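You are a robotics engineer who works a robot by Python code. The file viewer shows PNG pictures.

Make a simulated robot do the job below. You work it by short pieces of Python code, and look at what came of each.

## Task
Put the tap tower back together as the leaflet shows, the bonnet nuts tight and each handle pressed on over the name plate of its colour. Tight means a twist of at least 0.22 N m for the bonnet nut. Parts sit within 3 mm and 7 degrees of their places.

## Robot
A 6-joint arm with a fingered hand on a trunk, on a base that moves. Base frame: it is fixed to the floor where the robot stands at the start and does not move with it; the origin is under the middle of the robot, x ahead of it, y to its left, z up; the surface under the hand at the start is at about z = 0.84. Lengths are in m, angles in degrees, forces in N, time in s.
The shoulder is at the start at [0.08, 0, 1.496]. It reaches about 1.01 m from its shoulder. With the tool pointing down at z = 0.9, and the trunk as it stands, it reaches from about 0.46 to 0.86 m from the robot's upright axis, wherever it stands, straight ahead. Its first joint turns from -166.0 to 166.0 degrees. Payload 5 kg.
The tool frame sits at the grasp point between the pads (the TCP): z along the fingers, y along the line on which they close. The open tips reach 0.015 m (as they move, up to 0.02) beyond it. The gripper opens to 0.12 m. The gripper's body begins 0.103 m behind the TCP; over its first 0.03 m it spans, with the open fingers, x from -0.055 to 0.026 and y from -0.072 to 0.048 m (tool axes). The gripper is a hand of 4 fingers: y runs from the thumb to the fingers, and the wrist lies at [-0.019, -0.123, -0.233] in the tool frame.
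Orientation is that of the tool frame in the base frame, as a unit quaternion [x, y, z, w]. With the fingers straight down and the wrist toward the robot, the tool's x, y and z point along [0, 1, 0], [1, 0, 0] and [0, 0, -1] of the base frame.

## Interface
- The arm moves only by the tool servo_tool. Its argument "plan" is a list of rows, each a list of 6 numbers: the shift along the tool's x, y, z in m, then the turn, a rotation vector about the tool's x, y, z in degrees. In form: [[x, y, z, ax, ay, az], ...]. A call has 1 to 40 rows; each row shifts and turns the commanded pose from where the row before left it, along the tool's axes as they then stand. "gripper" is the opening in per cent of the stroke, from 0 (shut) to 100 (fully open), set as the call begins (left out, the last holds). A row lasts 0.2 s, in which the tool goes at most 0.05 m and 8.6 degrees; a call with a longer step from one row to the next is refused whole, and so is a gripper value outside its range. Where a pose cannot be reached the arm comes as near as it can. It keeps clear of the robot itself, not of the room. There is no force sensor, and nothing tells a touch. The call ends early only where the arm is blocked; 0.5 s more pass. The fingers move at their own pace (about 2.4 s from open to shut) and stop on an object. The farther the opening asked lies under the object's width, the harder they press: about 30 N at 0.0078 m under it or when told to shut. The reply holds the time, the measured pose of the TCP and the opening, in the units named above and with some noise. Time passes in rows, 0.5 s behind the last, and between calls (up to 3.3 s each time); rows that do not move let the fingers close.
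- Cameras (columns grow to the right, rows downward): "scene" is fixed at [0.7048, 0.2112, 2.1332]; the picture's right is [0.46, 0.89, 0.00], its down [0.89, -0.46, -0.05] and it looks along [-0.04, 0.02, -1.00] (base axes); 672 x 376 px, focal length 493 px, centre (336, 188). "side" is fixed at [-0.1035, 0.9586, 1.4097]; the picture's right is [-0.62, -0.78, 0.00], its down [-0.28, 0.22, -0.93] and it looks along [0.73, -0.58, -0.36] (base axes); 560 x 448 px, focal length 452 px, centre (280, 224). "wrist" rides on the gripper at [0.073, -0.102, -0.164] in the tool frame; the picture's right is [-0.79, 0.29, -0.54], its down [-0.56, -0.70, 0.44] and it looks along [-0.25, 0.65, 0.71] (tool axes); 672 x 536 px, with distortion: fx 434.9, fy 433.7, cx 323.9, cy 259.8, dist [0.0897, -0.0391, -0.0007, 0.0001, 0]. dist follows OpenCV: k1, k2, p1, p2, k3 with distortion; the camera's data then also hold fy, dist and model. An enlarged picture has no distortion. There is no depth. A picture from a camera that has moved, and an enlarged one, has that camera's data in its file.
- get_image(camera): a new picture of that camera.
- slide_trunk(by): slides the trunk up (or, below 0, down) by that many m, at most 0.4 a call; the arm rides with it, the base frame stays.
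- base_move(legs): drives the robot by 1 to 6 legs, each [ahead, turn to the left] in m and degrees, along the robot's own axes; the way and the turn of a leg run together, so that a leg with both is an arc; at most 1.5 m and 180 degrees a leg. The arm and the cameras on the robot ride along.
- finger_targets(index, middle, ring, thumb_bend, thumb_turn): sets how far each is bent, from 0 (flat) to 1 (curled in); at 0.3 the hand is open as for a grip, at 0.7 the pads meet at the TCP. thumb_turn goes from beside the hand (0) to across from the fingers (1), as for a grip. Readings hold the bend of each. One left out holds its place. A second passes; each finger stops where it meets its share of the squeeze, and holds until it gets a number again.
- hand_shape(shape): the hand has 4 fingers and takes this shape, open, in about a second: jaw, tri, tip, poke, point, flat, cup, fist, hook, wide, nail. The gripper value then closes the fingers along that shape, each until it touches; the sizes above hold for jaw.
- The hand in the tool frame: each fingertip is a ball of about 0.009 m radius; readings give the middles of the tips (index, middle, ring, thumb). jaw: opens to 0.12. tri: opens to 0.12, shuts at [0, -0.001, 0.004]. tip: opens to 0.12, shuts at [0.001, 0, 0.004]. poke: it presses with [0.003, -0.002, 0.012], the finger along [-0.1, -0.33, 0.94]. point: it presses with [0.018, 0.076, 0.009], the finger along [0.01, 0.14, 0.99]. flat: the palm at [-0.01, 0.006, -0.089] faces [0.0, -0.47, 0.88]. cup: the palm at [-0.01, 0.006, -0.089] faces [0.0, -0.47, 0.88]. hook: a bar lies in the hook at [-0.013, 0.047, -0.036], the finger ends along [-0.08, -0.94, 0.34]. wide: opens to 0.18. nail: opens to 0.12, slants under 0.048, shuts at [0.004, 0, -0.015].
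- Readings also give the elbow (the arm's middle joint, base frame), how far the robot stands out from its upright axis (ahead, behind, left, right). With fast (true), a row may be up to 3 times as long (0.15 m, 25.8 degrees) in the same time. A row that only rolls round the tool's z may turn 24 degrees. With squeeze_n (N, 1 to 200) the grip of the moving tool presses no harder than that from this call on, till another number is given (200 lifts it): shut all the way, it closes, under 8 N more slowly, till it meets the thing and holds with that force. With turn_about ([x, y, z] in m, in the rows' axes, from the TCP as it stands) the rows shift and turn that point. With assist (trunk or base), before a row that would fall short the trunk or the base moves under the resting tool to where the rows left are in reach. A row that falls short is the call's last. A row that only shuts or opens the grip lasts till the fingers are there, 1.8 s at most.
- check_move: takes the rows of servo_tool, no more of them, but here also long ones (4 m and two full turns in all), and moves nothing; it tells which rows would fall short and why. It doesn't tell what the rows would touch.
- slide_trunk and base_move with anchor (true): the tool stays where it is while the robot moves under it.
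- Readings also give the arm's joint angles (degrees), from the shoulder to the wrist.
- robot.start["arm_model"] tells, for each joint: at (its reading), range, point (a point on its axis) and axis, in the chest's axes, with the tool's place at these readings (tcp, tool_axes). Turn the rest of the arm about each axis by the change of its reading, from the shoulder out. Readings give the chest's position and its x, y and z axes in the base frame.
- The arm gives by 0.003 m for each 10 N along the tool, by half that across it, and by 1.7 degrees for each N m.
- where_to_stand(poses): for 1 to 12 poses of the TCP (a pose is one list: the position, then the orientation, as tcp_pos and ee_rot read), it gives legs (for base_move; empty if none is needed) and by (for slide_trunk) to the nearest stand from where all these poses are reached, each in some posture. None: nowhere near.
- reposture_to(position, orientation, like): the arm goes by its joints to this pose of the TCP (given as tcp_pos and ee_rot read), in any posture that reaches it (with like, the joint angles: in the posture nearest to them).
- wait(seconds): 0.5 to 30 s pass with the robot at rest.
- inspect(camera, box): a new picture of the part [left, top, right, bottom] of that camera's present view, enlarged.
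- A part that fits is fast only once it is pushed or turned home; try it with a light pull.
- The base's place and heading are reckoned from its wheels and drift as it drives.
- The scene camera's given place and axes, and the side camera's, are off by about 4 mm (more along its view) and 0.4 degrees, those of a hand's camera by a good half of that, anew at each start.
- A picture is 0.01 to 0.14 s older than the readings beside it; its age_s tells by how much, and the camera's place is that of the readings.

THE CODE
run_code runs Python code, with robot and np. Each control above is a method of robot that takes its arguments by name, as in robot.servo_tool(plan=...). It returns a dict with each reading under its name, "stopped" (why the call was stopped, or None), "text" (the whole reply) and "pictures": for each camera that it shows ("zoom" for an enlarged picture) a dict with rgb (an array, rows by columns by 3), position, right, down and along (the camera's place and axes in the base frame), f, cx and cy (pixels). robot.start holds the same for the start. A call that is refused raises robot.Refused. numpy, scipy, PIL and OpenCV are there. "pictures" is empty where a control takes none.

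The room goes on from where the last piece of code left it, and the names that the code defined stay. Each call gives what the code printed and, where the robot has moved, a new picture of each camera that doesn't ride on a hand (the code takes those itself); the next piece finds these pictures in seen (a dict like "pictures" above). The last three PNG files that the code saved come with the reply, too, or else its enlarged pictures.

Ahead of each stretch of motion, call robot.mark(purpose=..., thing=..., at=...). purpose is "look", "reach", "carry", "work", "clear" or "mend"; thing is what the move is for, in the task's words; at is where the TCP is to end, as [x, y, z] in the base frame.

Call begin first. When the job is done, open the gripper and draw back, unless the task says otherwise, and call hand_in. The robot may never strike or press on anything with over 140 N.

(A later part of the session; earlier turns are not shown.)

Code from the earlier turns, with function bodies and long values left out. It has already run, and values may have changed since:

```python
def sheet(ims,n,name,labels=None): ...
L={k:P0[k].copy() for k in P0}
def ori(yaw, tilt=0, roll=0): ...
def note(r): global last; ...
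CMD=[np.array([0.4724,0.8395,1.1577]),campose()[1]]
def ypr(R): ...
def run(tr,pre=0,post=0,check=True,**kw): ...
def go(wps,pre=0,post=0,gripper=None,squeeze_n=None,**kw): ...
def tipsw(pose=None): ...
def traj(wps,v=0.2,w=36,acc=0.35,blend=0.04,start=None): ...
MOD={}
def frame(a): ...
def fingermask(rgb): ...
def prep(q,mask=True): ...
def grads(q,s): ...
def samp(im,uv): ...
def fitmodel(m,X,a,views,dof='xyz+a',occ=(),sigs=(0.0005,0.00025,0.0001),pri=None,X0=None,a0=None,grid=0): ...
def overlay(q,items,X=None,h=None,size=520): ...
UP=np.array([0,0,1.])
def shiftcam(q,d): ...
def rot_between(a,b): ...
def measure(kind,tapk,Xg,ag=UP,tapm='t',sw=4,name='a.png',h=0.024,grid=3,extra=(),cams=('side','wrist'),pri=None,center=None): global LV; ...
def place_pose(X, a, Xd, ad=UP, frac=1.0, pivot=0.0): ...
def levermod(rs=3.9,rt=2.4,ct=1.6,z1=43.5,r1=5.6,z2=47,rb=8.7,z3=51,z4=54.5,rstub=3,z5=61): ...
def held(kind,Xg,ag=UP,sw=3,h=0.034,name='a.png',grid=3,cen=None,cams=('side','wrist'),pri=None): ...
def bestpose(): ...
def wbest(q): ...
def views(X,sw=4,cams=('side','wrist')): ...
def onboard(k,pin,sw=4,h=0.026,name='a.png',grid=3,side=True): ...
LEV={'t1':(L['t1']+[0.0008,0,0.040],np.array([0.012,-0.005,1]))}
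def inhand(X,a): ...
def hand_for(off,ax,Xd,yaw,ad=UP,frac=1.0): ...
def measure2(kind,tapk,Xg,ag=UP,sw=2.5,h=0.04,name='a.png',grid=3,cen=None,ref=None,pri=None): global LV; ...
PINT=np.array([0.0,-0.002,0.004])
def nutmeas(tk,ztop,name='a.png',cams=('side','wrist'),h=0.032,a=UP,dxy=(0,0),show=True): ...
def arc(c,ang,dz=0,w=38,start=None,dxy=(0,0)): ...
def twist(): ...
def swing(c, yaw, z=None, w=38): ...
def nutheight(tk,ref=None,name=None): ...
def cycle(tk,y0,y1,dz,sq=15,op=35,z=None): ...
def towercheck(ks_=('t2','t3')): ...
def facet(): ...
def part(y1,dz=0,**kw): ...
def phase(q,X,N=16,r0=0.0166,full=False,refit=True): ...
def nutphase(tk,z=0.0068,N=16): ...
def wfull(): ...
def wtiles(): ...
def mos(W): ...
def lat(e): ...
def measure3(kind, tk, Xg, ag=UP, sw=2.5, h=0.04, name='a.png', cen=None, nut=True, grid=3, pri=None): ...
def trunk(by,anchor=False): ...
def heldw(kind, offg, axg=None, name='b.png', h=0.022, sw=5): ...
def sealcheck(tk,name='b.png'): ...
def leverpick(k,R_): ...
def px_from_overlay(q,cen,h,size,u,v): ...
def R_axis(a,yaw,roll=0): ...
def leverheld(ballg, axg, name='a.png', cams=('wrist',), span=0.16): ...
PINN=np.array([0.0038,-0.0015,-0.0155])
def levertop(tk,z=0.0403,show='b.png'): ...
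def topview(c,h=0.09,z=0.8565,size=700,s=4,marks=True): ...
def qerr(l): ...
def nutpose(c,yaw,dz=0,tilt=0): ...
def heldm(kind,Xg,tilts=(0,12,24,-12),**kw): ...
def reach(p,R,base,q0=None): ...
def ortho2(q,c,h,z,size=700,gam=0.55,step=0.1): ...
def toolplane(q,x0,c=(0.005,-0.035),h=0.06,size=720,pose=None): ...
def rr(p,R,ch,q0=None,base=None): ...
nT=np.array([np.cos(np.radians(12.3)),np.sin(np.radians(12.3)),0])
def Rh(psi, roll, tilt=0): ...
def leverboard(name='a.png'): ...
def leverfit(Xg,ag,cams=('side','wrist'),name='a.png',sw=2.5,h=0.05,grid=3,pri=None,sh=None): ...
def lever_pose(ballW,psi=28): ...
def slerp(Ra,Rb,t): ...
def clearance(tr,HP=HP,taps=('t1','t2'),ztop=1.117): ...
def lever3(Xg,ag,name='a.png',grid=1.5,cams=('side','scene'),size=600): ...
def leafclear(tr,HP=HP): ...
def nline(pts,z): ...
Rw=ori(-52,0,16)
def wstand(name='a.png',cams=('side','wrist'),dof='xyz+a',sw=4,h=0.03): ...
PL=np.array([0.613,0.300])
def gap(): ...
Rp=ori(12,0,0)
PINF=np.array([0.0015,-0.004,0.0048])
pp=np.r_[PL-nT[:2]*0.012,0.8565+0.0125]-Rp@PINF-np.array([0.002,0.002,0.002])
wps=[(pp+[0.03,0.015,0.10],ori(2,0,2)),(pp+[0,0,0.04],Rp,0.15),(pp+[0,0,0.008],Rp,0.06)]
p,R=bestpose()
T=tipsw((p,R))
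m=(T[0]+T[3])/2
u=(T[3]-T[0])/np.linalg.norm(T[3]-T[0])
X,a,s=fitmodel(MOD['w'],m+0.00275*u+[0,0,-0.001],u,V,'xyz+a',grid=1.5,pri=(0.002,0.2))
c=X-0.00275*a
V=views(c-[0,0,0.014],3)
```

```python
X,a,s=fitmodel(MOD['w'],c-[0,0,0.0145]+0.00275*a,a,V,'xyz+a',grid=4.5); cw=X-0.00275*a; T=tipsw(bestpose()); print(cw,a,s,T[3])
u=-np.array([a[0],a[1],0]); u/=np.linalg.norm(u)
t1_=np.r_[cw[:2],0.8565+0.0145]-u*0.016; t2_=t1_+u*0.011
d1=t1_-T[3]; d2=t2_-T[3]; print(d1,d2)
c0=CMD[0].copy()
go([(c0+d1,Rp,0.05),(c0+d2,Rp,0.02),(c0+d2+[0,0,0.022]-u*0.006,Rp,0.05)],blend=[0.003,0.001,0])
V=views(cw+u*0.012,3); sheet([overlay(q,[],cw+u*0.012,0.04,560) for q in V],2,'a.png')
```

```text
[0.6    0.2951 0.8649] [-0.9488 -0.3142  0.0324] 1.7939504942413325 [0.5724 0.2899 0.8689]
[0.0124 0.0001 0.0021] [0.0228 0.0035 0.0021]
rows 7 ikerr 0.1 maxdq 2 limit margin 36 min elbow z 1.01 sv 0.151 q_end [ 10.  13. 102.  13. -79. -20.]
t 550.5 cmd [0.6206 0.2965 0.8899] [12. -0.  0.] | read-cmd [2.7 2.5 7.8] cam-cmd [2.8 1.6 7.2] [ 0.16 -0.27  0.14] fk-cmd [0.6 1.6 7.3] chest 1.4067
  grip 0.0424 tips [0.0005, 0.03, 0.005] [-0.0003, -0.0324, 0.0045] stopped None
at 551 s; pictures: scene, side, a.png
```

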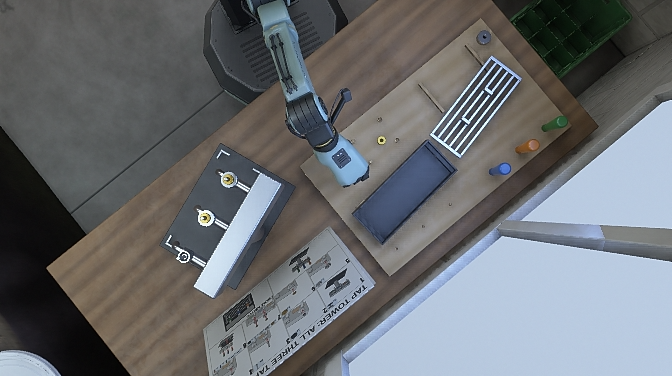

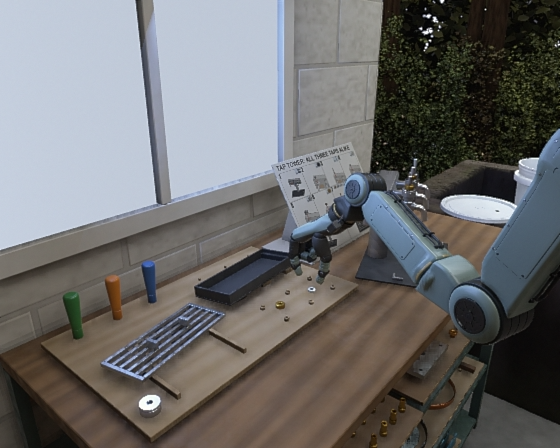

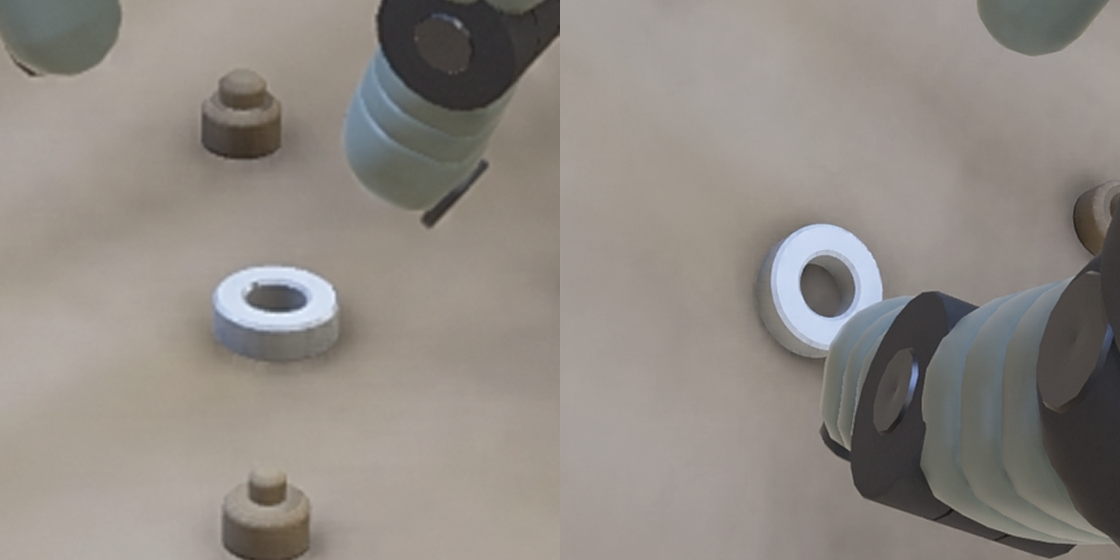

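```python
X,a,s=fitmodel(MOD['w'],np.r_[(cw+u*0.013)[:2],0.8618],UP,V,'xyz',grid=3); print(X,s)
L['wC']=np.r_[X[:2],0.8618]
note(robot.hand_shape(shape='nail'))
Rn=ori(12,3,2); pg=L['wC']+[0,0,0.0038]-Rn@PINN-(bestpose()[0]-CMD[0])
robot.mark(purpose='reach',thing='white washer',at=pg.tolist())
go([(pg+[0,0,0.02],Rn),(pg+[0,0,0.004],Rn)],v=0.03,blend=0.01,gripper=21,pre=2)
e=onboard('wC',PINN); print(last['fingertips'])
```

```text
[0.6113 0.299  0.8621] 2.7324466899208133
rows 8 ikerr 0.1 maxdq 2 limit margin 37 min elbow z 1.01 sv 0.140 q_end [ 12.   9.  98.  17. -71. -23.]
t 555.8 cmd [0.6125 0.2944 0.8472] [12.  3.  2.] | read-cmd [3.  1.  5.8] cam-cmd [2.4 2.2 7.1] [-0.12  0.04  0.25] fk-cmd [1.2 1.8 6. ] chest 1.4067
  grip 0.026 tips [0.0039, 0.0219, -0.0157] [0.0025, -0.0223, -0.016] stopped None
wC seen-L [-0.08 -0.13  0.  ] part-pinch [-0.45  0.09 -7.14] tool [-0.06 -0.79  7.12] score 1.1 true-cmd [2.1 1.7 6.3]
[[0.0039, 0.0219, -0.0157], [-0.0129, -0.004, -0.055], [-0.0333, -0.0088, -0.0649], [0.0025, -0.0223, -0.016]]
at 556 s; pictures: scene, side, a.png
```

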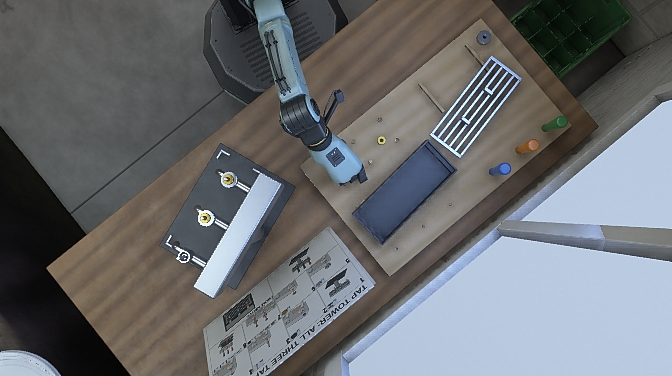

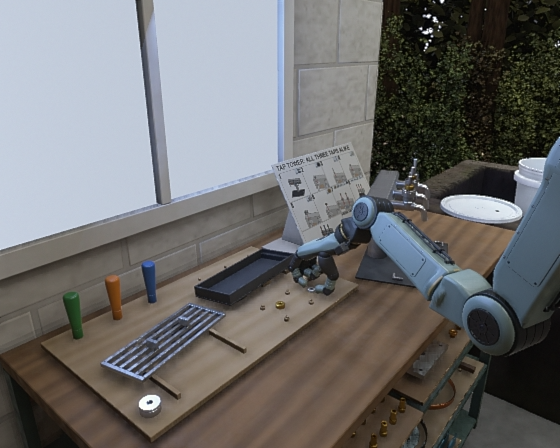

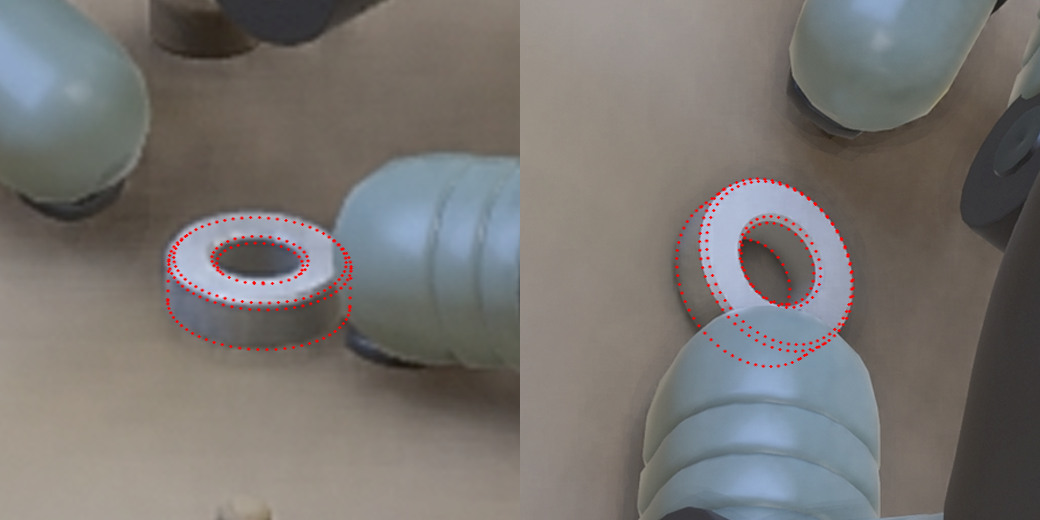

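```python
go([(CMD[0]+np.r_[e[:2],-0.0037],Rn)],v=0.025)
e=onboard('wC',PINN,name='b.png'); print(last['chest axes'][0])
assert np.linalg.norm(e[:2])<0.0018 and e[2]>-0.0046
run([],post=2,gripper=0,squeeze_n=5)
robot.mark(purpose='carry',thing='white washer',at=(L['t3']+[0,0,-0.004]).tolist())
go([(CMD[0]+[0,0,0.025],Rn)],v=0.04)
X,a=heldm('w',L['wC']+[0,0,0.024],tilts=(0,10),h=0.024); off,ax=inhand(X,a)
```

```text
rows 1 ikerr 0.0 maxdq 2 limit margin 45 min elbow z 1.01 sv 0.139 q_end [ 12.   9.  98.  17. -70. -23.]
t 556.4 cmd [0.6121 0.2945 0.8435] [12.  3.  2.] | read-cmd [2.5 1.8 6.3] cam-cmd [2.1 3.4 7.1] [-0.07  0.18  0.26] fk-cmd [1.4 2.4 7.9] chest 1.4082
  grip 0.0262 tips [0.0039, 0.0219, -0.0157] [0.0027, -0.022, -0.0177] stopped None
wC seen-L [0.89 0.24 0.  ] part-pinch [ 1.14 -0.46 -4.38] tool [-0.84  0.79  4.4 ] score 1.17 true-cmd [1.9 2.5 7.2]
[0.9999, 0.011, 0.0003]
t 558.1 cmd [0.6121 0.2945 0.8435] [12.  3.  2.] | read-cmd [2.7 1.8 5.8] cam-cmd [2.2 3.5 6.7] [-0.07  0.16  0.25] fk-cmd [1.4 2.5 7.1] chest 1.4082
  grip 0.0127 tips [0.0053, 0.0142, -0.0152] [0.0035, -0.0179, -0.0167] stopped None
rows 4 ikerr 0.1 maxdq 1 limit margin 41 min elbow z 1.01 sv 0.140 q_end [ 12.   9. 101.  17. -74. -22.]
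t 559.3 cmd [0.6121 0.2945 0.8685] [12.  3.  2.] | read-cmd [1.8 0.8 5.5] cam-cmd [2.  2.3 6.9] [-0.09  0.09  0.19] fk-cmd [1.8 2.7 8.3] chest 1.4082
  grip 0.0103 tips [0.005, 0.0125, -0.0141] [0.0014, -0.0172, -0.0173] stopped None
held [0.6113 0.299  0.8852] axis [-0.078  0.01   0.997] tilt 4.5 tool [ 0.0033 -0.0015 -0.0096] [ 0.061 -0.023 -0.998] score 1.81
at 559 s; pictures: scene, side, b.png, a.png
```

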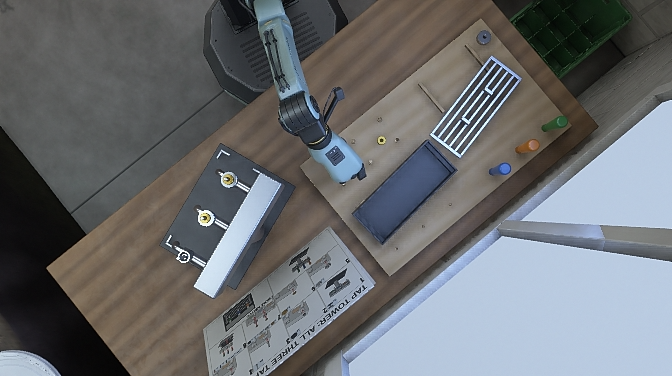

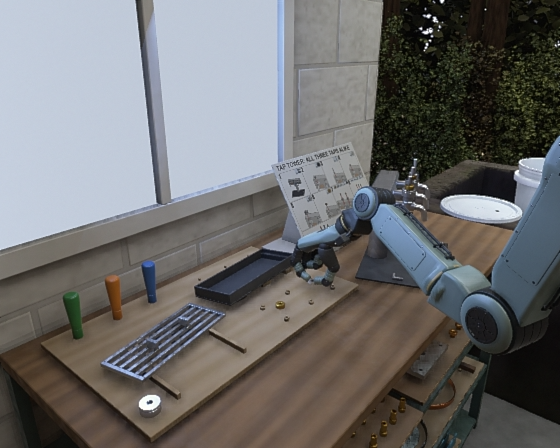

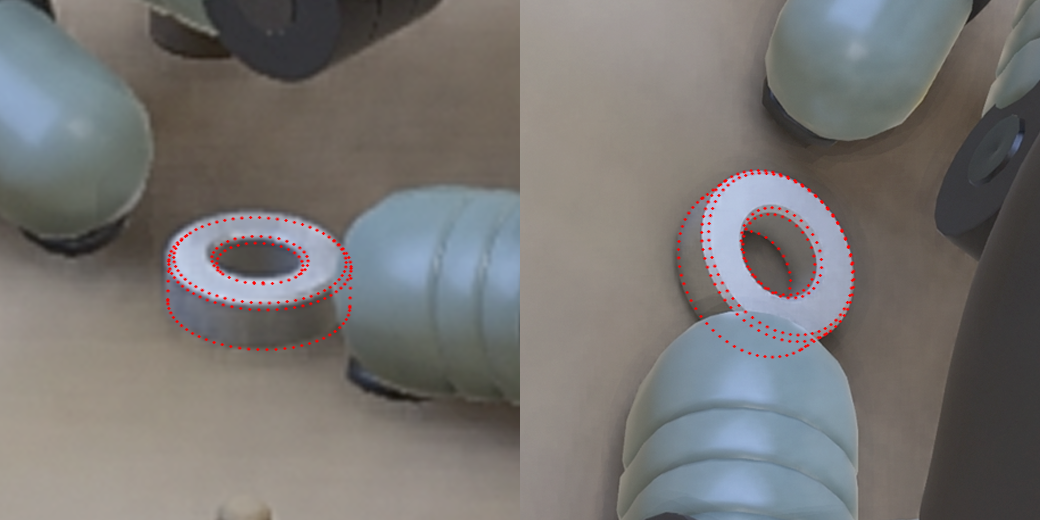

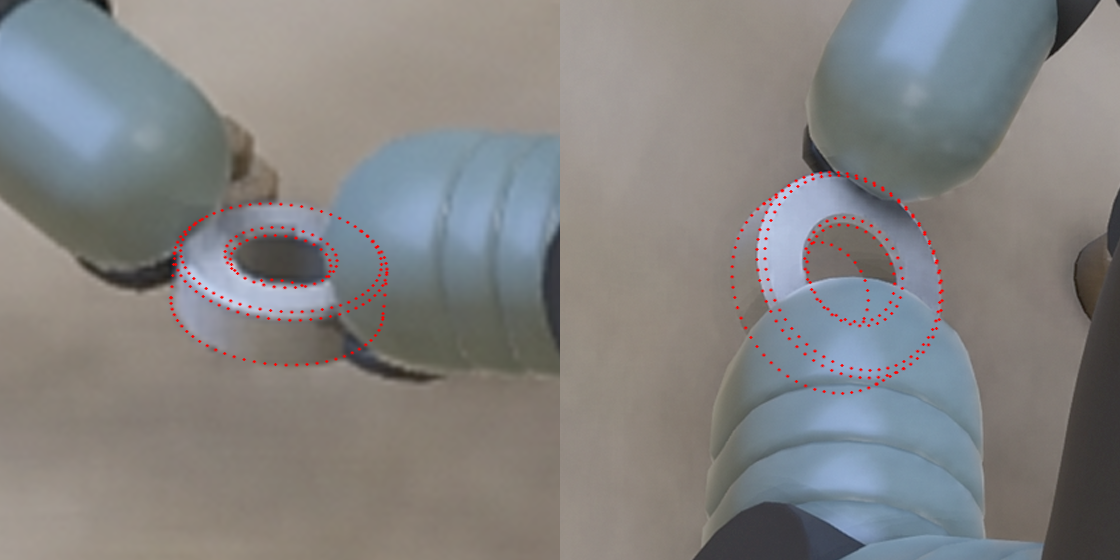

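```python
Xd=LEV['t3'][0]+[0,0,0.008+0.0055]
R=ori(4,-1,7); p=Xd-R@off-np.array([0.0035,0.001,0.0045]); print(p,rr(p,R,1.408))
wps=[(CMD[0]+[0.015,-0.005,0.10],ori(12,3,3)),(np.array([0.665,0.15,1.13]),ori(8,4,5)),(np.array([0.675,-0.04,1.143]),ori(5,1,7)),(p+[0.002,0.006,0.02],R),(p,R,0.05)]
tr=traj(wps,v=0.2,acc=0.3,blend=[0.08,0.07,0.04,0.012,0]); print(leafclear(tr),clearance([(p_+[0,0,0.004],R_) for p_,R_ in tr]))
run(tr); assert last['grip_width']>0.005
X,a=measure3('w','t3',Xd,nut=False)
```

```text
[ 0.6439 -0.1212  1.1152] ([47, 58, 58, 31, -96, -39], 0.096, 1.23)
[115, 119, 125, 132, 136, 133, 133, 140, 152, 162, 171, 177, 183, 190, 201, 214, 223, 224, 222, 220] [152, 151, 147, 140, 127, 108, 101, 85, 81, 85, 78, 72, 52, 37, 37, 47, 62, 68, 69, 70]
rows 20 ikerr 0.1 maxdq 7 limit margin 11 min elbow z 1.01 sv 0.096 q_end [ 47.  58.  58.  31. -95. -39.]
t 563.7 cmd [ 0.6439 -0.1212  1.1152] [ 4. -1.  7.] | read-cmd [ 3.7 -0.   5.4] cam-cmd [ 3.9 -0.2  6. ] [-0.09 -0.22  0.48] fk-cmd [4.  0.8 7. ] chest 1.4082
  grip 0.0098 tips [0.005, 0.0125, -0.0141] [0.0027, -0.0164, -0.017] stopped None
wrist shift [0.15 0.61 0.03] 1.24 | part top-tap [-0.77  0.55 55.28] bottom-levertop [-0.36 -0.01  9.6 ] axis [-0.019  0.085  0.996] tilt 5.0 score 2.12
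at 564 s; pictures: scene, side, a.png
```

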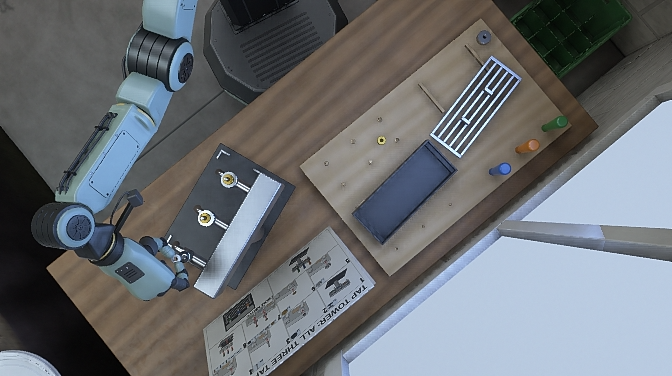

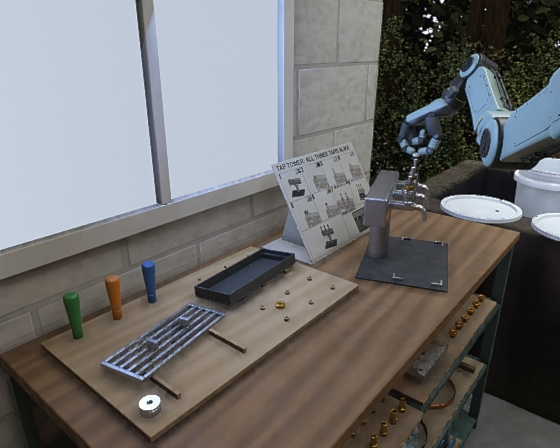

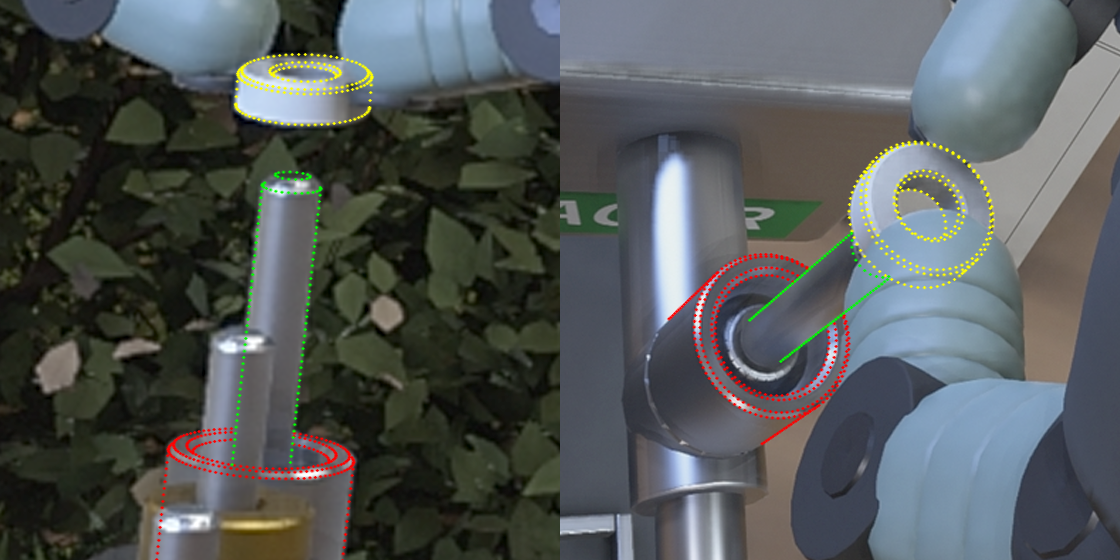

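```python
p,R=place_pose(X,a,LEV['t3'][0]+[0,0,0.001+0.0055],frac=0.9,pivot=-0.0055); print(ypr(R))
go([(p,R)],v=0.03)
X,a=measure3('w','t3',LEV['t3'][0]+[0,0,0.0065],nut=False)
```

```text
[ 4.1026 -1.6488 11.4356]
rows 3 ikerr 0.1 maxdq 3 limit margin 20 min elbow z 1.23 sv 0.082 q_end [ 48.  61.  52.  34. -95. -39.]
t 564.7 cmd [ 0.6441 -0.1203  1.1065] [ 4.1 -1.6 11.4] | read-cmd [3.1 0.1 5.6] cam-cmd [4.6 0.1 5.3] [0.09 0.02 0.15] fk-cmd [3.9 1.6 6.7] chest 1.4082
  grip 0.0098 tips [0.005, 0.0125, -0.0141] [0.0027, -0.0164, -0.017] stopped None
wrist shift [0.17 0.81 0.08] 0.98 | part top-tap [-0.31  0.73 46.32] bottom-levertop [0.04 0.65 0.62] axis [-0.009 -0.004  1.   ] tilt 0.6 score 2.09
at 565 s; pictures: scene, side, a.png
```

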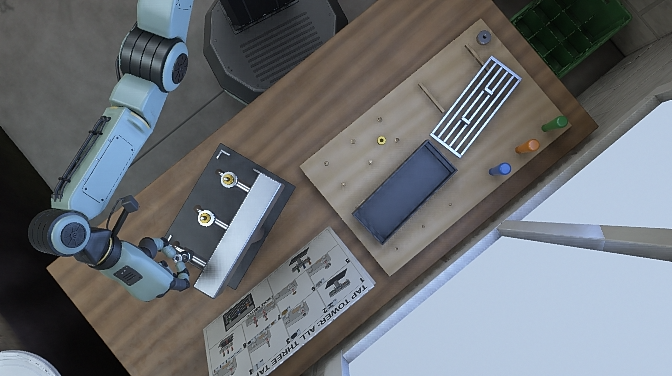

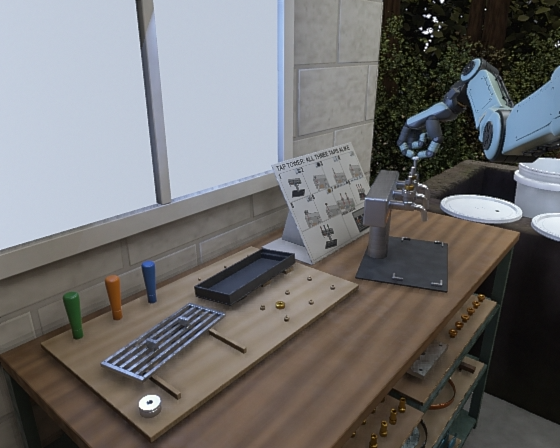

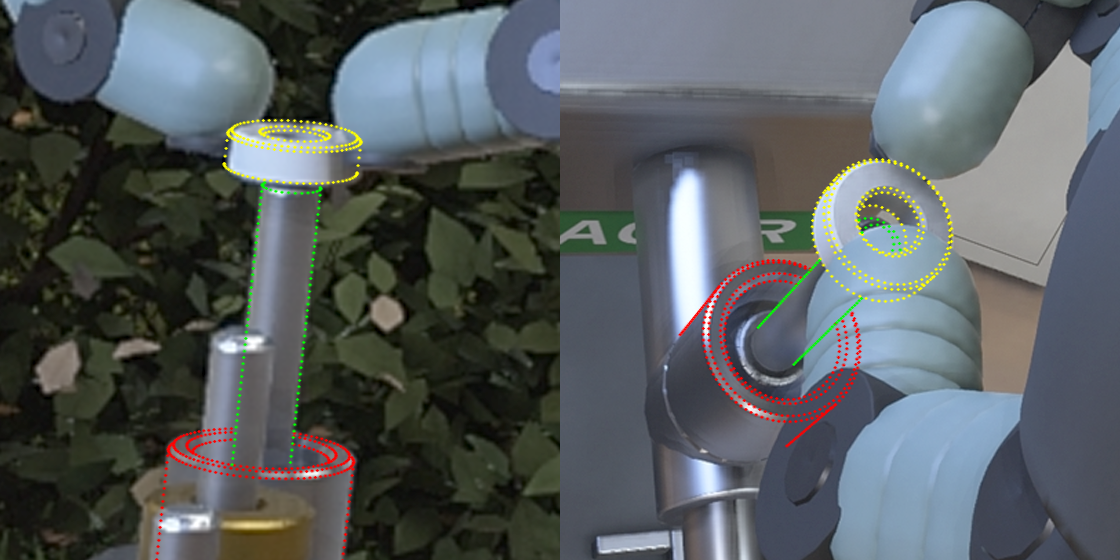

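```python
p1=CMD[0]+[0,-0.0005,-0.001]
go([(p1,CMD[1],0.02),(p1+[0,0,-0.011],CMD[1],0.02)],blend=0.0003)
X,a=measure3('w','t3',L['t3']+[0,0,0.0343],nut=False,name='b.png')
d=X-L['t3']
if d[2]<0.036 and np.linalg.norm(d[:2])<0.002 and last['grip_width']>0.005:
    go([(CMD[0]+[-d[0]*0.5,-d[1]*0.5,0.005-d[2]],CMD[1])],v=0.04)
    X,a=measure3('w','t3',L['t3']+[0,0,0.005],nut=False,cen=L['t3']+[0,0,0.015]); print(last['chest axes'][0])
```

```text
rows 4 ikerr 0.1 maxdq 1 limit margin 21 min elbow z 1.24 sv 0.080 q_end [ 48.  60.  51.  34. -94. -40.]
t 565.8 cmd [ 0.6441 -0.1208  1.0945] [ 4.1 -1.6 11.4] | read-cmd [3.2 0.3 5.4] cam-cmd [ 4.6 -0.2  4.5] [0.11 0.12 0.1 ] fk-cmd [ 4.1 -0.3  7.2] chest 1.4082
  grip 0.0094 tips [0.005, 0.0125, -0.0141] [0.004, -0.0171, -0.0162] stopped None
wrist shift [0.54 0.79 0.39] 0.96 | part top-tap [-0.15  0.25 32.61] bottom-levertop [ -0.24   1.15 -12.99] axis [ 0.07  -0.181  0.981] tilt 11.2 score 2.08
rows 4 ikerr 0.1 maxdq 1 limit margin 22 min elbow z 1.23 sv 0.077 q_end [ 48.  59.  49.  34. -91. -42.]
t 567.1 cmd [ 0.6442 -0.121   1.0669] [ 4.1 -1.6 11.4] | read-cmd [3.4 2.7 6.3] cam-cmd [3.8 1.9 5.8] [ 0.04  0.12 -0.01] fk-cmd [3.5 2.1 6.8] chest 1.4082
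  grip 0.0095 tips [0.005, 0.0125, -0.0141] [0.004, -0.0171, -0.0162] stopped None
wrist shift [0.55 1.09 0.37] 0.96 | part top-tap [-0.56  2.14  6.49] bottom-levertop [ -0.2    1.59 -39.19] axis [-0.01   0.083  0.996] tilt 4.8 score 1.39
[0.9999, 0.011, -0.0001]
at 567 s; pictures: scene, side, b.png, a.png
```

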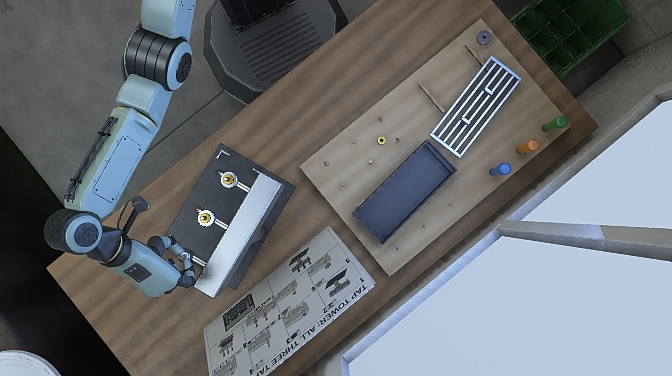

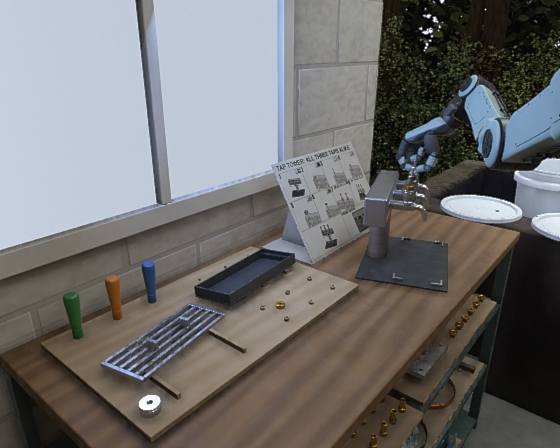

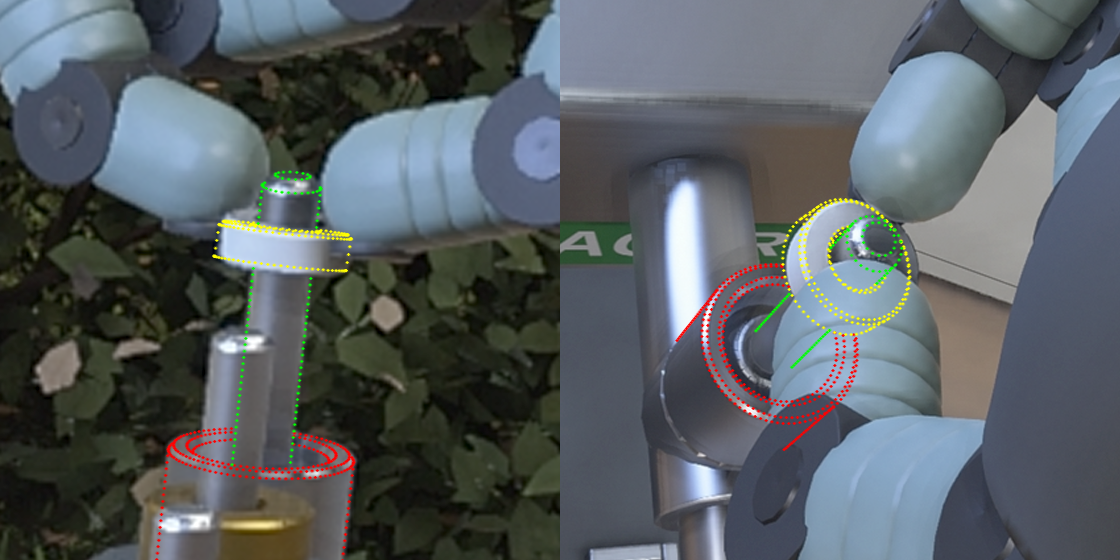

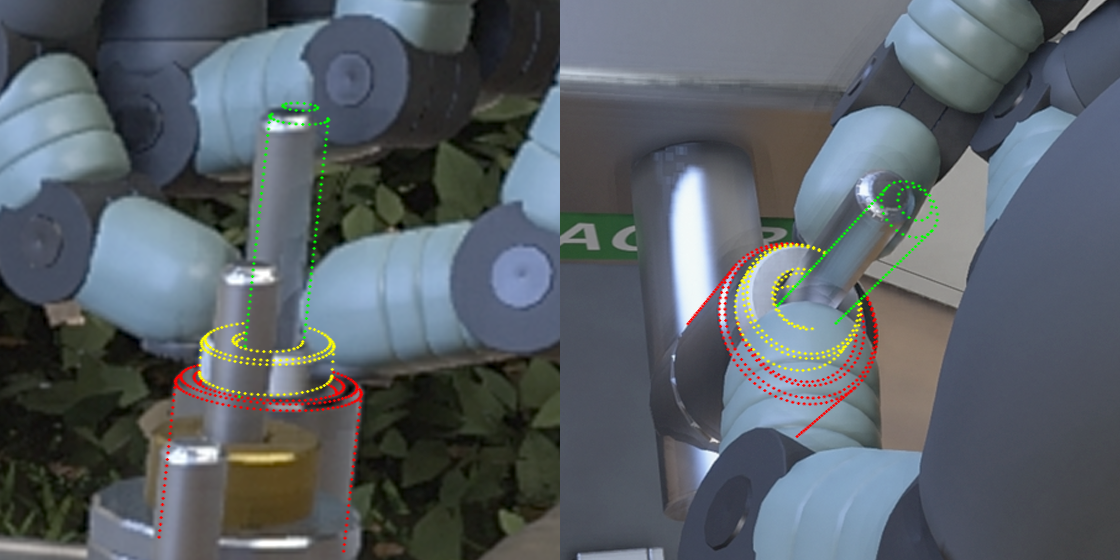

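```python
go([(CMD[0]+[0.0002,-0.0013,-0.0005],CMD[1])],v=0.015)
robot.mark(purpose='clear',thing='white washer',at=(CMD[0]+[0,0,0.065]).tolist())
run([],post=1,gripper=21)
X,a=measure3('w','t3',L['t3']+[0,0,0.0025],nut=False,cen=L['t3']+[0,0,0.018],h=0.032)
sheet([topview(L['nutA'],h=0.08,z=0.868,size=560,s=5)],1,'b.png')
```

```text
rows 1 ikerr 0.1 maxdq 1 limit margin 24 min elbow z 1.23 sv 0.075 q_end [ 48.  59.  48.  34. -91. -42.]
t 567.5 cmd [ 0.6444 -0.1223  1.0664] [ 4.1 -1.6 11.4] | read-cmd [3.7 2.8 5.3] cam-cmd [3.8 2.1 5.3] [0.01 0.05 0.02] fk-cmd [3.6 1.2 7.5] chest 1.4082
  grip 0.0095 tips [0.005, 0.0125, -0.0141] [0.004, -0.0171, -0.0162] stopped None
t 568.7 cmd [ 0.6444 -0.1223  1.0664] [ 4.1 -1.6 11.4] | read-cmd [3.6 2.9 5.1] cam-cmd [3.6 2.2 5.1] [ 0.01  0.05 -0.  ] fk-cmd [3.1 1.7 6.3] chest 1.4082
  grip 0.0246 tips [0.0036, 0.0228, -0.014] [0.0024, -0.0234, -0.016] stopped None
wrist shift [-0.22  1.43 -0.29] 1.11 | part top-tap [-0.17  0.02  2.1 ] bottom-levertop [  0.41  -0.53 -43.58] axis [-0.051  0.081  0.995] tilt 5.5 score 1.85
at 569 s; pictures: scene, side, a.png, b.png
```

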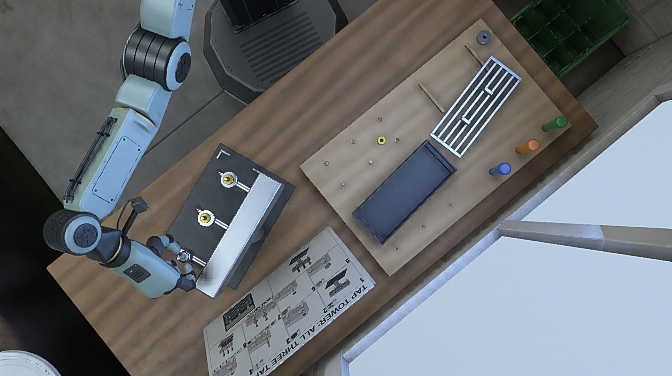

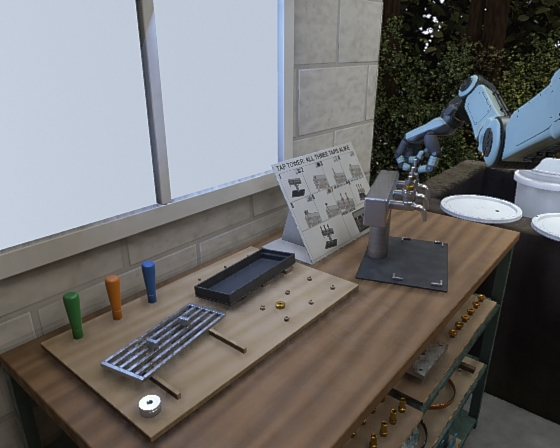

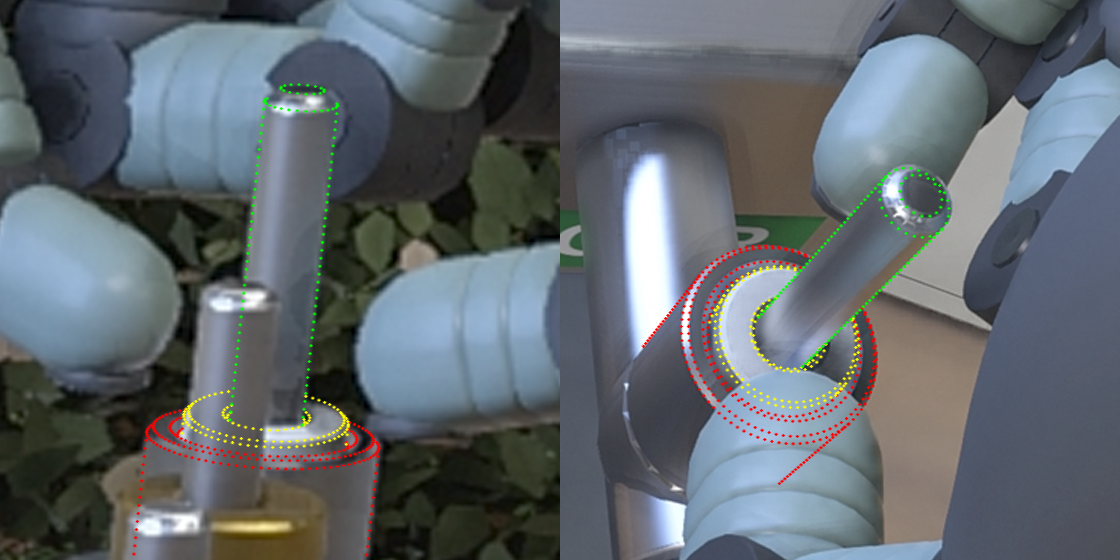

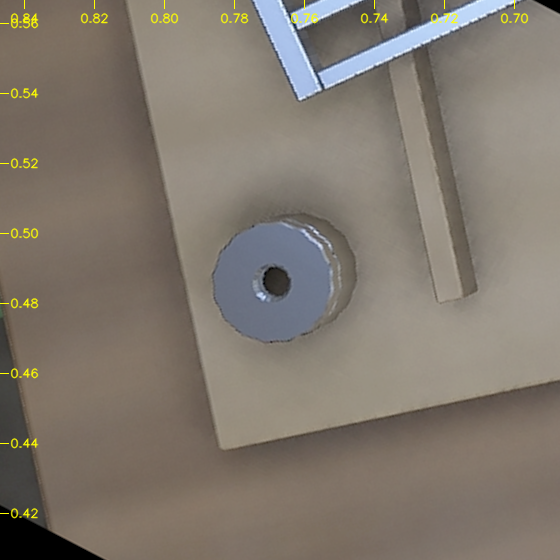

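```python
R=ori(45); bias=np.array([0.001,0.003,0.0065]); pg=np.r_[L['nutA'][:2],0]-np.r_[(R@PINT)[:2],0]+[0,0,0.873]-bias
robot.mark(purpose='reach',thing='bonnet nut',at=pg.tolist())
wps=[(CMD[0]+[0,0.0,0.066],ori(5,0,7),0.12),(np.array([0.665,0.15,1.128]),ori(12,5,2)),(np.array([0.56,0.58,1.04]),ori(35,2,0)),(pg+[0,0,0.06],R)]
tr=traj(wps,v=0.23,blend=[0.012,0.10,0.1,0]); print(clearance([(p_+[0,0,0.005],R_) for p_,R_ in tr]),clearance([(p_+[0,0,0.005],R_) for p_,R_ in tr],taps=('t3',)))
run(tr)
note(robot.hand_shape(shape='tri'))
go([(pg+[0,0,0.004],R)],v=0.05,gripper=45,pre=2)
e=onboard('nutA',PINT,sw=2.5,h=0.04); LEV['t3']=levertop('t3',show=None)
```

```text
[57, 71, 73, 58, 28, 21, 48, 62, 81, 93, 113, 141, 175, 212, 252, 292, 334, 375, 417, 457, 482, 520, 557, 587, 606, 613] [0, 6, 16, 24, 28, 63, 104, 144, 181, 219, 258, 297, 337, 378, 420, 462, 504, 546, 588, 629, 655, 693, 731, 762, 781, 788]
rows 26 ikerr 0.1 maxdq 9 limit margin 8 min elbow z 1.03 sv 0.079 q_end [-43.  20.  98.   1. -80.  -1.]
t 574.4 cmd [0.4872 0.7653 0.9265] [45. -0.  0.] | read-cmd [-2.2  1.2  7.3] cam-cmd [0.2 2.1 7.9] [-0.1   0.16  0.19] fk-cmd [-1.8  2.1  8.4] chest 1.4082
  grip 0.0251 tips [0.0036, 0.0228, -0.014] [0.0024, -0.0234, -0.016] stopped None
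rows 7 ikerr 0.1 maxdq 2 limit margin 36 min elbow z 1.03 sv 0.152 q_end [-43.  17.  91.   1. -72.  -1.]
t 578.7 cmd [0.4872 0.7653 0.8705] [45. -0.  0.] | read-cmd [-0.8  1.1  5.5] cam-cmd [-0.9  1.   4.7] [0.05 0.21 0.11] fk-cmd [-1.   1.7  7.2] chest 1.4082
  grip 0.0547 tips [0.0109, 0.036, 0.0057] [0.0004, -0.0382, 0.0038] stopped None
nutA seen-L [-1.37 -0.79  0.  ] part-pinch [0.55 0.93 1.04] tool [ 0.27  1.05 -1.05] score 1.16 true-cmd [-0.9  1.3  5.9]
lever top [-0.26 -0.12 40.3 ] 1.24
at 579 s; pictures: scene, side, a.png
```

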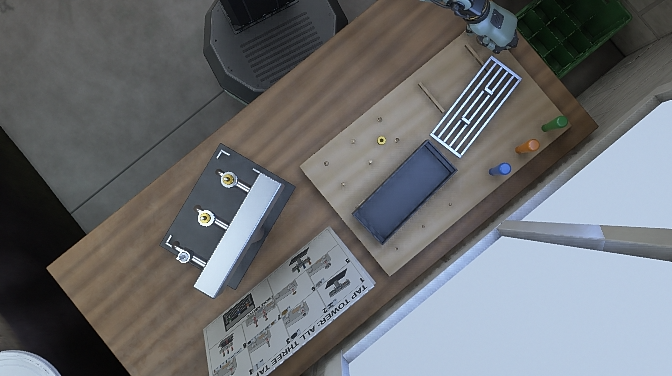

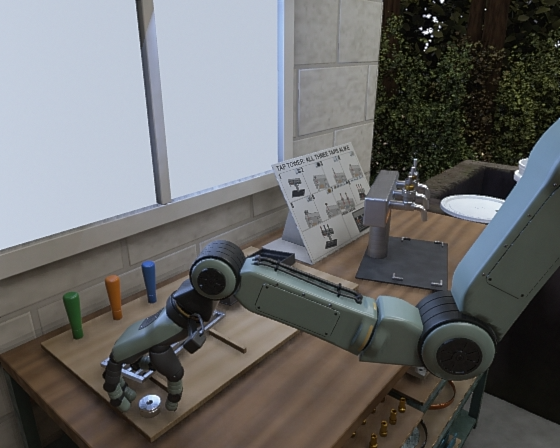

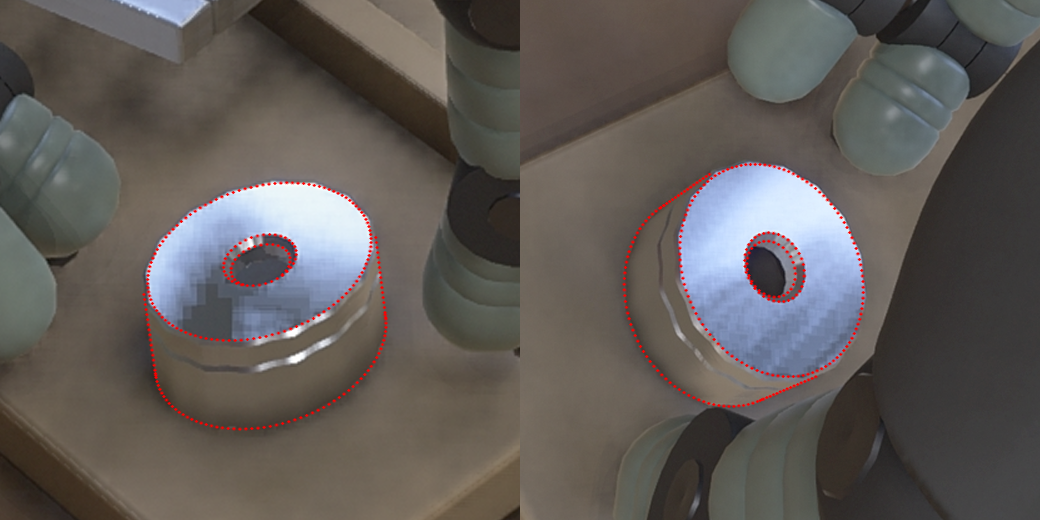

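```python
go([(CMD[0]+np.r_[e[:2],-0.0035],CMD[1])],v=0.03)
run([],post=2,gripper=0,squeeze_n=15)
robot.mark(purpose='carry',thing='bonnet nut',at=(L['t3']+[0,0,0.011]).tolist())
go([(CMD[0]+[0,0,0.04],CMD[1])],v=0.05)
X,a=held('n',L['nutA']+[0,0,0.04],sw=2.5,h=0.04)
off,ax=inhand(X,a); print(off,ax,last['fingertips'])
for z in (1.08,1.12,1.145):
    print(z,[(y,rr(np.r_[L['t3'][:2]-[0.003,0.001],z],ori(y),1.408,q0=np.radians([40,50,65,-0.45*(-40-y),-95,-40-y]))) for y in (35,30,20,-110,-120,-130)])
```

```text
rows 1 ikerr 0.0 maxdq 2 limit margin 44 min elbow z 1.03 sv 0.151 q_end [-43.  17.  91.   1. -71.  -1.]
t 579.2 cmd [0.4878 0.7663 0.867 ] [45. -0.  0.] | read-cmd [-0.4  1.   7.1] cam-cmd [-0.1  1.5  6.7] [0.03 0.25 0.14] fk-cmd [0.4 1.  8.1] chest 1.408
  grip 0.0547 tips [0.0109, 0.036, 0.0057] [0.0004, -0.0382, 0.0038] stopped None
t 581.5 cmd [0.4878 0.7663 0.867 ] [45. -0.  0.] | read-cmd [-0.5  0.9  7.2] cam-cmd [-0.2  1.4  6.7] [0.06 0.19 0.13] fk-cmd [0.2 0.8 8.1] chest 1.408
  grip 0.0254 tips [0.0114, 0.0203, 0.0049] [0.0, -0.0243, 0.0024] stopped None
rows 5 ikerr 0.1 maxdq 1 limit margin 38 min elbow z 1.03 sv 0.153 q_end [-43.  19.  95.   1. -77.  -1.]
t 582.9 cmd [0.4878 0.7663 0.907 ] [45. -0.  0.] | read-cmd [0.5 0.7 7.8] cam-cmd [-0.4  1.5  7.3] [0.16 0.11 0.1 ] fk-cmd [0.1 0.7 8.8] chest 1.408
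  grip 0.0254 tips [0.0114, 0.0203, 0.0049] [0.0, -0.0243, 0.0024] stopped None
held [0.4882 0.7683 0.9141] d [1.4 1.4 0.7] axis [0.015 0.009 1.   ] tilt 1.0 tool [-0.0002  0.0009  0.0002] score 2.16
[0.0005 0.001  0.0009] [-0.0013  0.0173 -0.9998] [[0.0114, 0.0203, 0.0049], [-0.0114, 0.0208, 0.0047], [-0.0333, -0.0059, -0.0776], [0.0, -0.0243, 0.0024]]
1.08 [(35, ([48, 65, 38, 37, -96, -75], 0.054, 1.27)), (30, ([48, 62, 45, 36, -96, -70], 0.068, 1.25)), (20, ([47, 57, 55, 34, -95, -59], 0.089, 1.22)), (-110, ([28, 56, 57, -38, -104, 70], 0.093, 1.21)), (-120, ([28, 61, 47, -39, -106, 81], 0.073, 1.24)), (-130, ([28, 67, 34, -38, -106, 93], 0.045, 1.29))]
1.12 [(35, ([48, 67, 41, 37, -100, -73], 0.06, 1.28)), (30, ([48, 64, 47, 36, -99, -67], 0.072, 1.27)), (20, ([47, 60, 57, 34, -98, -56], 0.092, 1.24)), (-110, ([28, 59, 58, -39, -107, 67], 0.096, 1.23)), (-120, ([28, 63, 49, -40, -109, 78], 0.077, 1.26)), (-130, ([28, 69, 37, -39, -110, 90], 0.051, 1.3))]
1.145 [(35, ([48, 69, 42, 37, -102, -71], 0.061, 1.3)), (30, ([48, 66, 48, 37, -101, -65], 0.074, 1.28)), (20, ([47, 62, 57, 34, -100, -55], 0.093, 1.25)), (-110, ([28, 61, 59, -39, -109, 65], 0.097, 1.24)), (-120, ([28, 65, 50, -40, -111, 76], 0.078, 1.27)), (-130, ([28, 70, 38, -39, -112, 88], 0.053, 1.31))]
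at 583 s; pictures: scene, side, a.png
```

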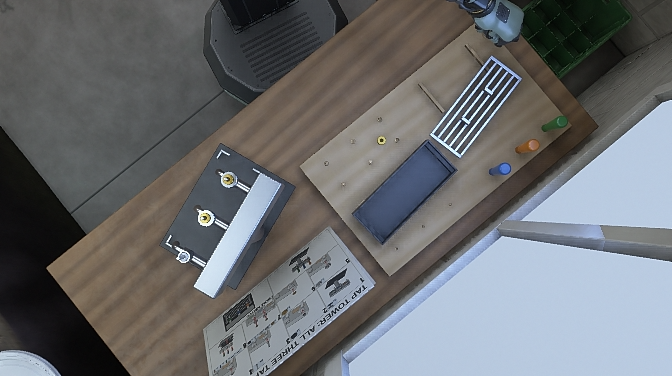

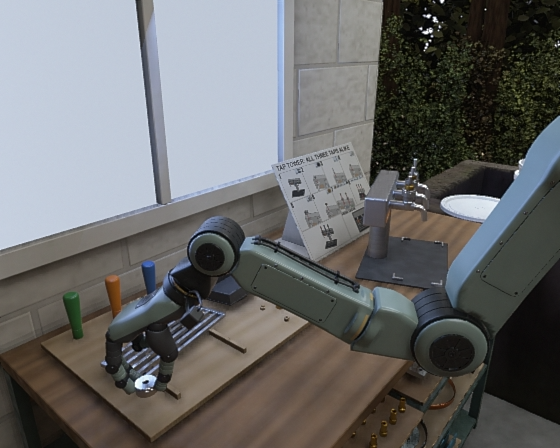

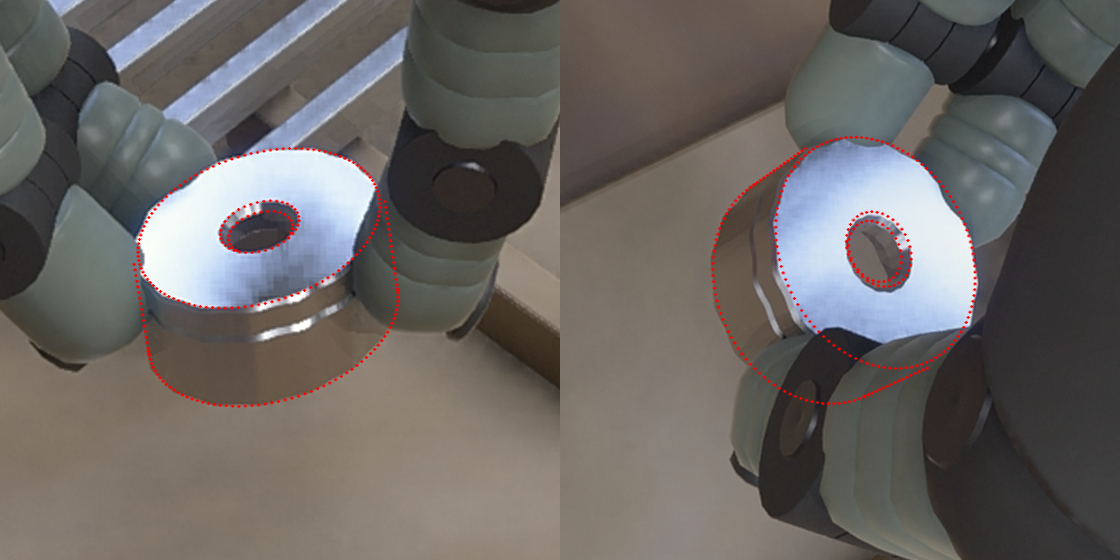

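```python
Xd=LEV['t3'][0]+[0,0,0.009]
p,R=hand_for(off,ax,Xd,26); p=p-np.array([0.0038,0.0012,0.006]); print(p,ypr(R))
wps=[(CMD[0]+[0.02,-0.05,0.08],ori(42,1,0)),(np.array([0.655,0.17,1.145]),ori(30,6,0)),(np.array([0.665,-0.05,1.152]),ori(26,3,0)),(p+[0.001,0.003,0.026],R),(p+[0,0,0.012],R,0.06),(p,R,0.04)]
go(wps,v=0.22,blend=[0.08,0.10,0.03,0.008,0.003,0]); assert last['grip_width']>0.02
X,a=measure3('n','t3',Xd,nut=False,sw=2.2,h=0.045,cen=L['t3']+[0,0,0.025])
```

```text
[ 0.6415 -0.1205  1.1202] [26.0006  0.9922 -0.0728]
rows 27 ikerr 0.1 maxdq 9 limit margin 5 min elbow z 1.03 sv 0.082 q_end [ 48.  62.  52.  37. -99. -63.]
t 588.7 cmd [ 0.6415 -0.1205  1.1202] [26.   1.  -0.1] | read-cmd [3.1 0.9 6.2] cam-cmd [3.6 1.3 3.9] [0.08 0.18 0.44] fk-cmd [3.9 0.9 5.3] chest 1.407
  grip 0.0255 tips [0.0114, 0.0203, 0.0049] [0.0, -0.0243, 0.0024] stopped None
wrist shift [1.01 0.46 1.06] 1.01 | part top-tap [-3.13 -1.11 48.48] bottom-levertop [-2.86 -1.23 -9.02] axis [-0.001  0.014  1.   ] tilt 0.8 score 2.04
at 589 s; pictures: scene, side, a.png
```

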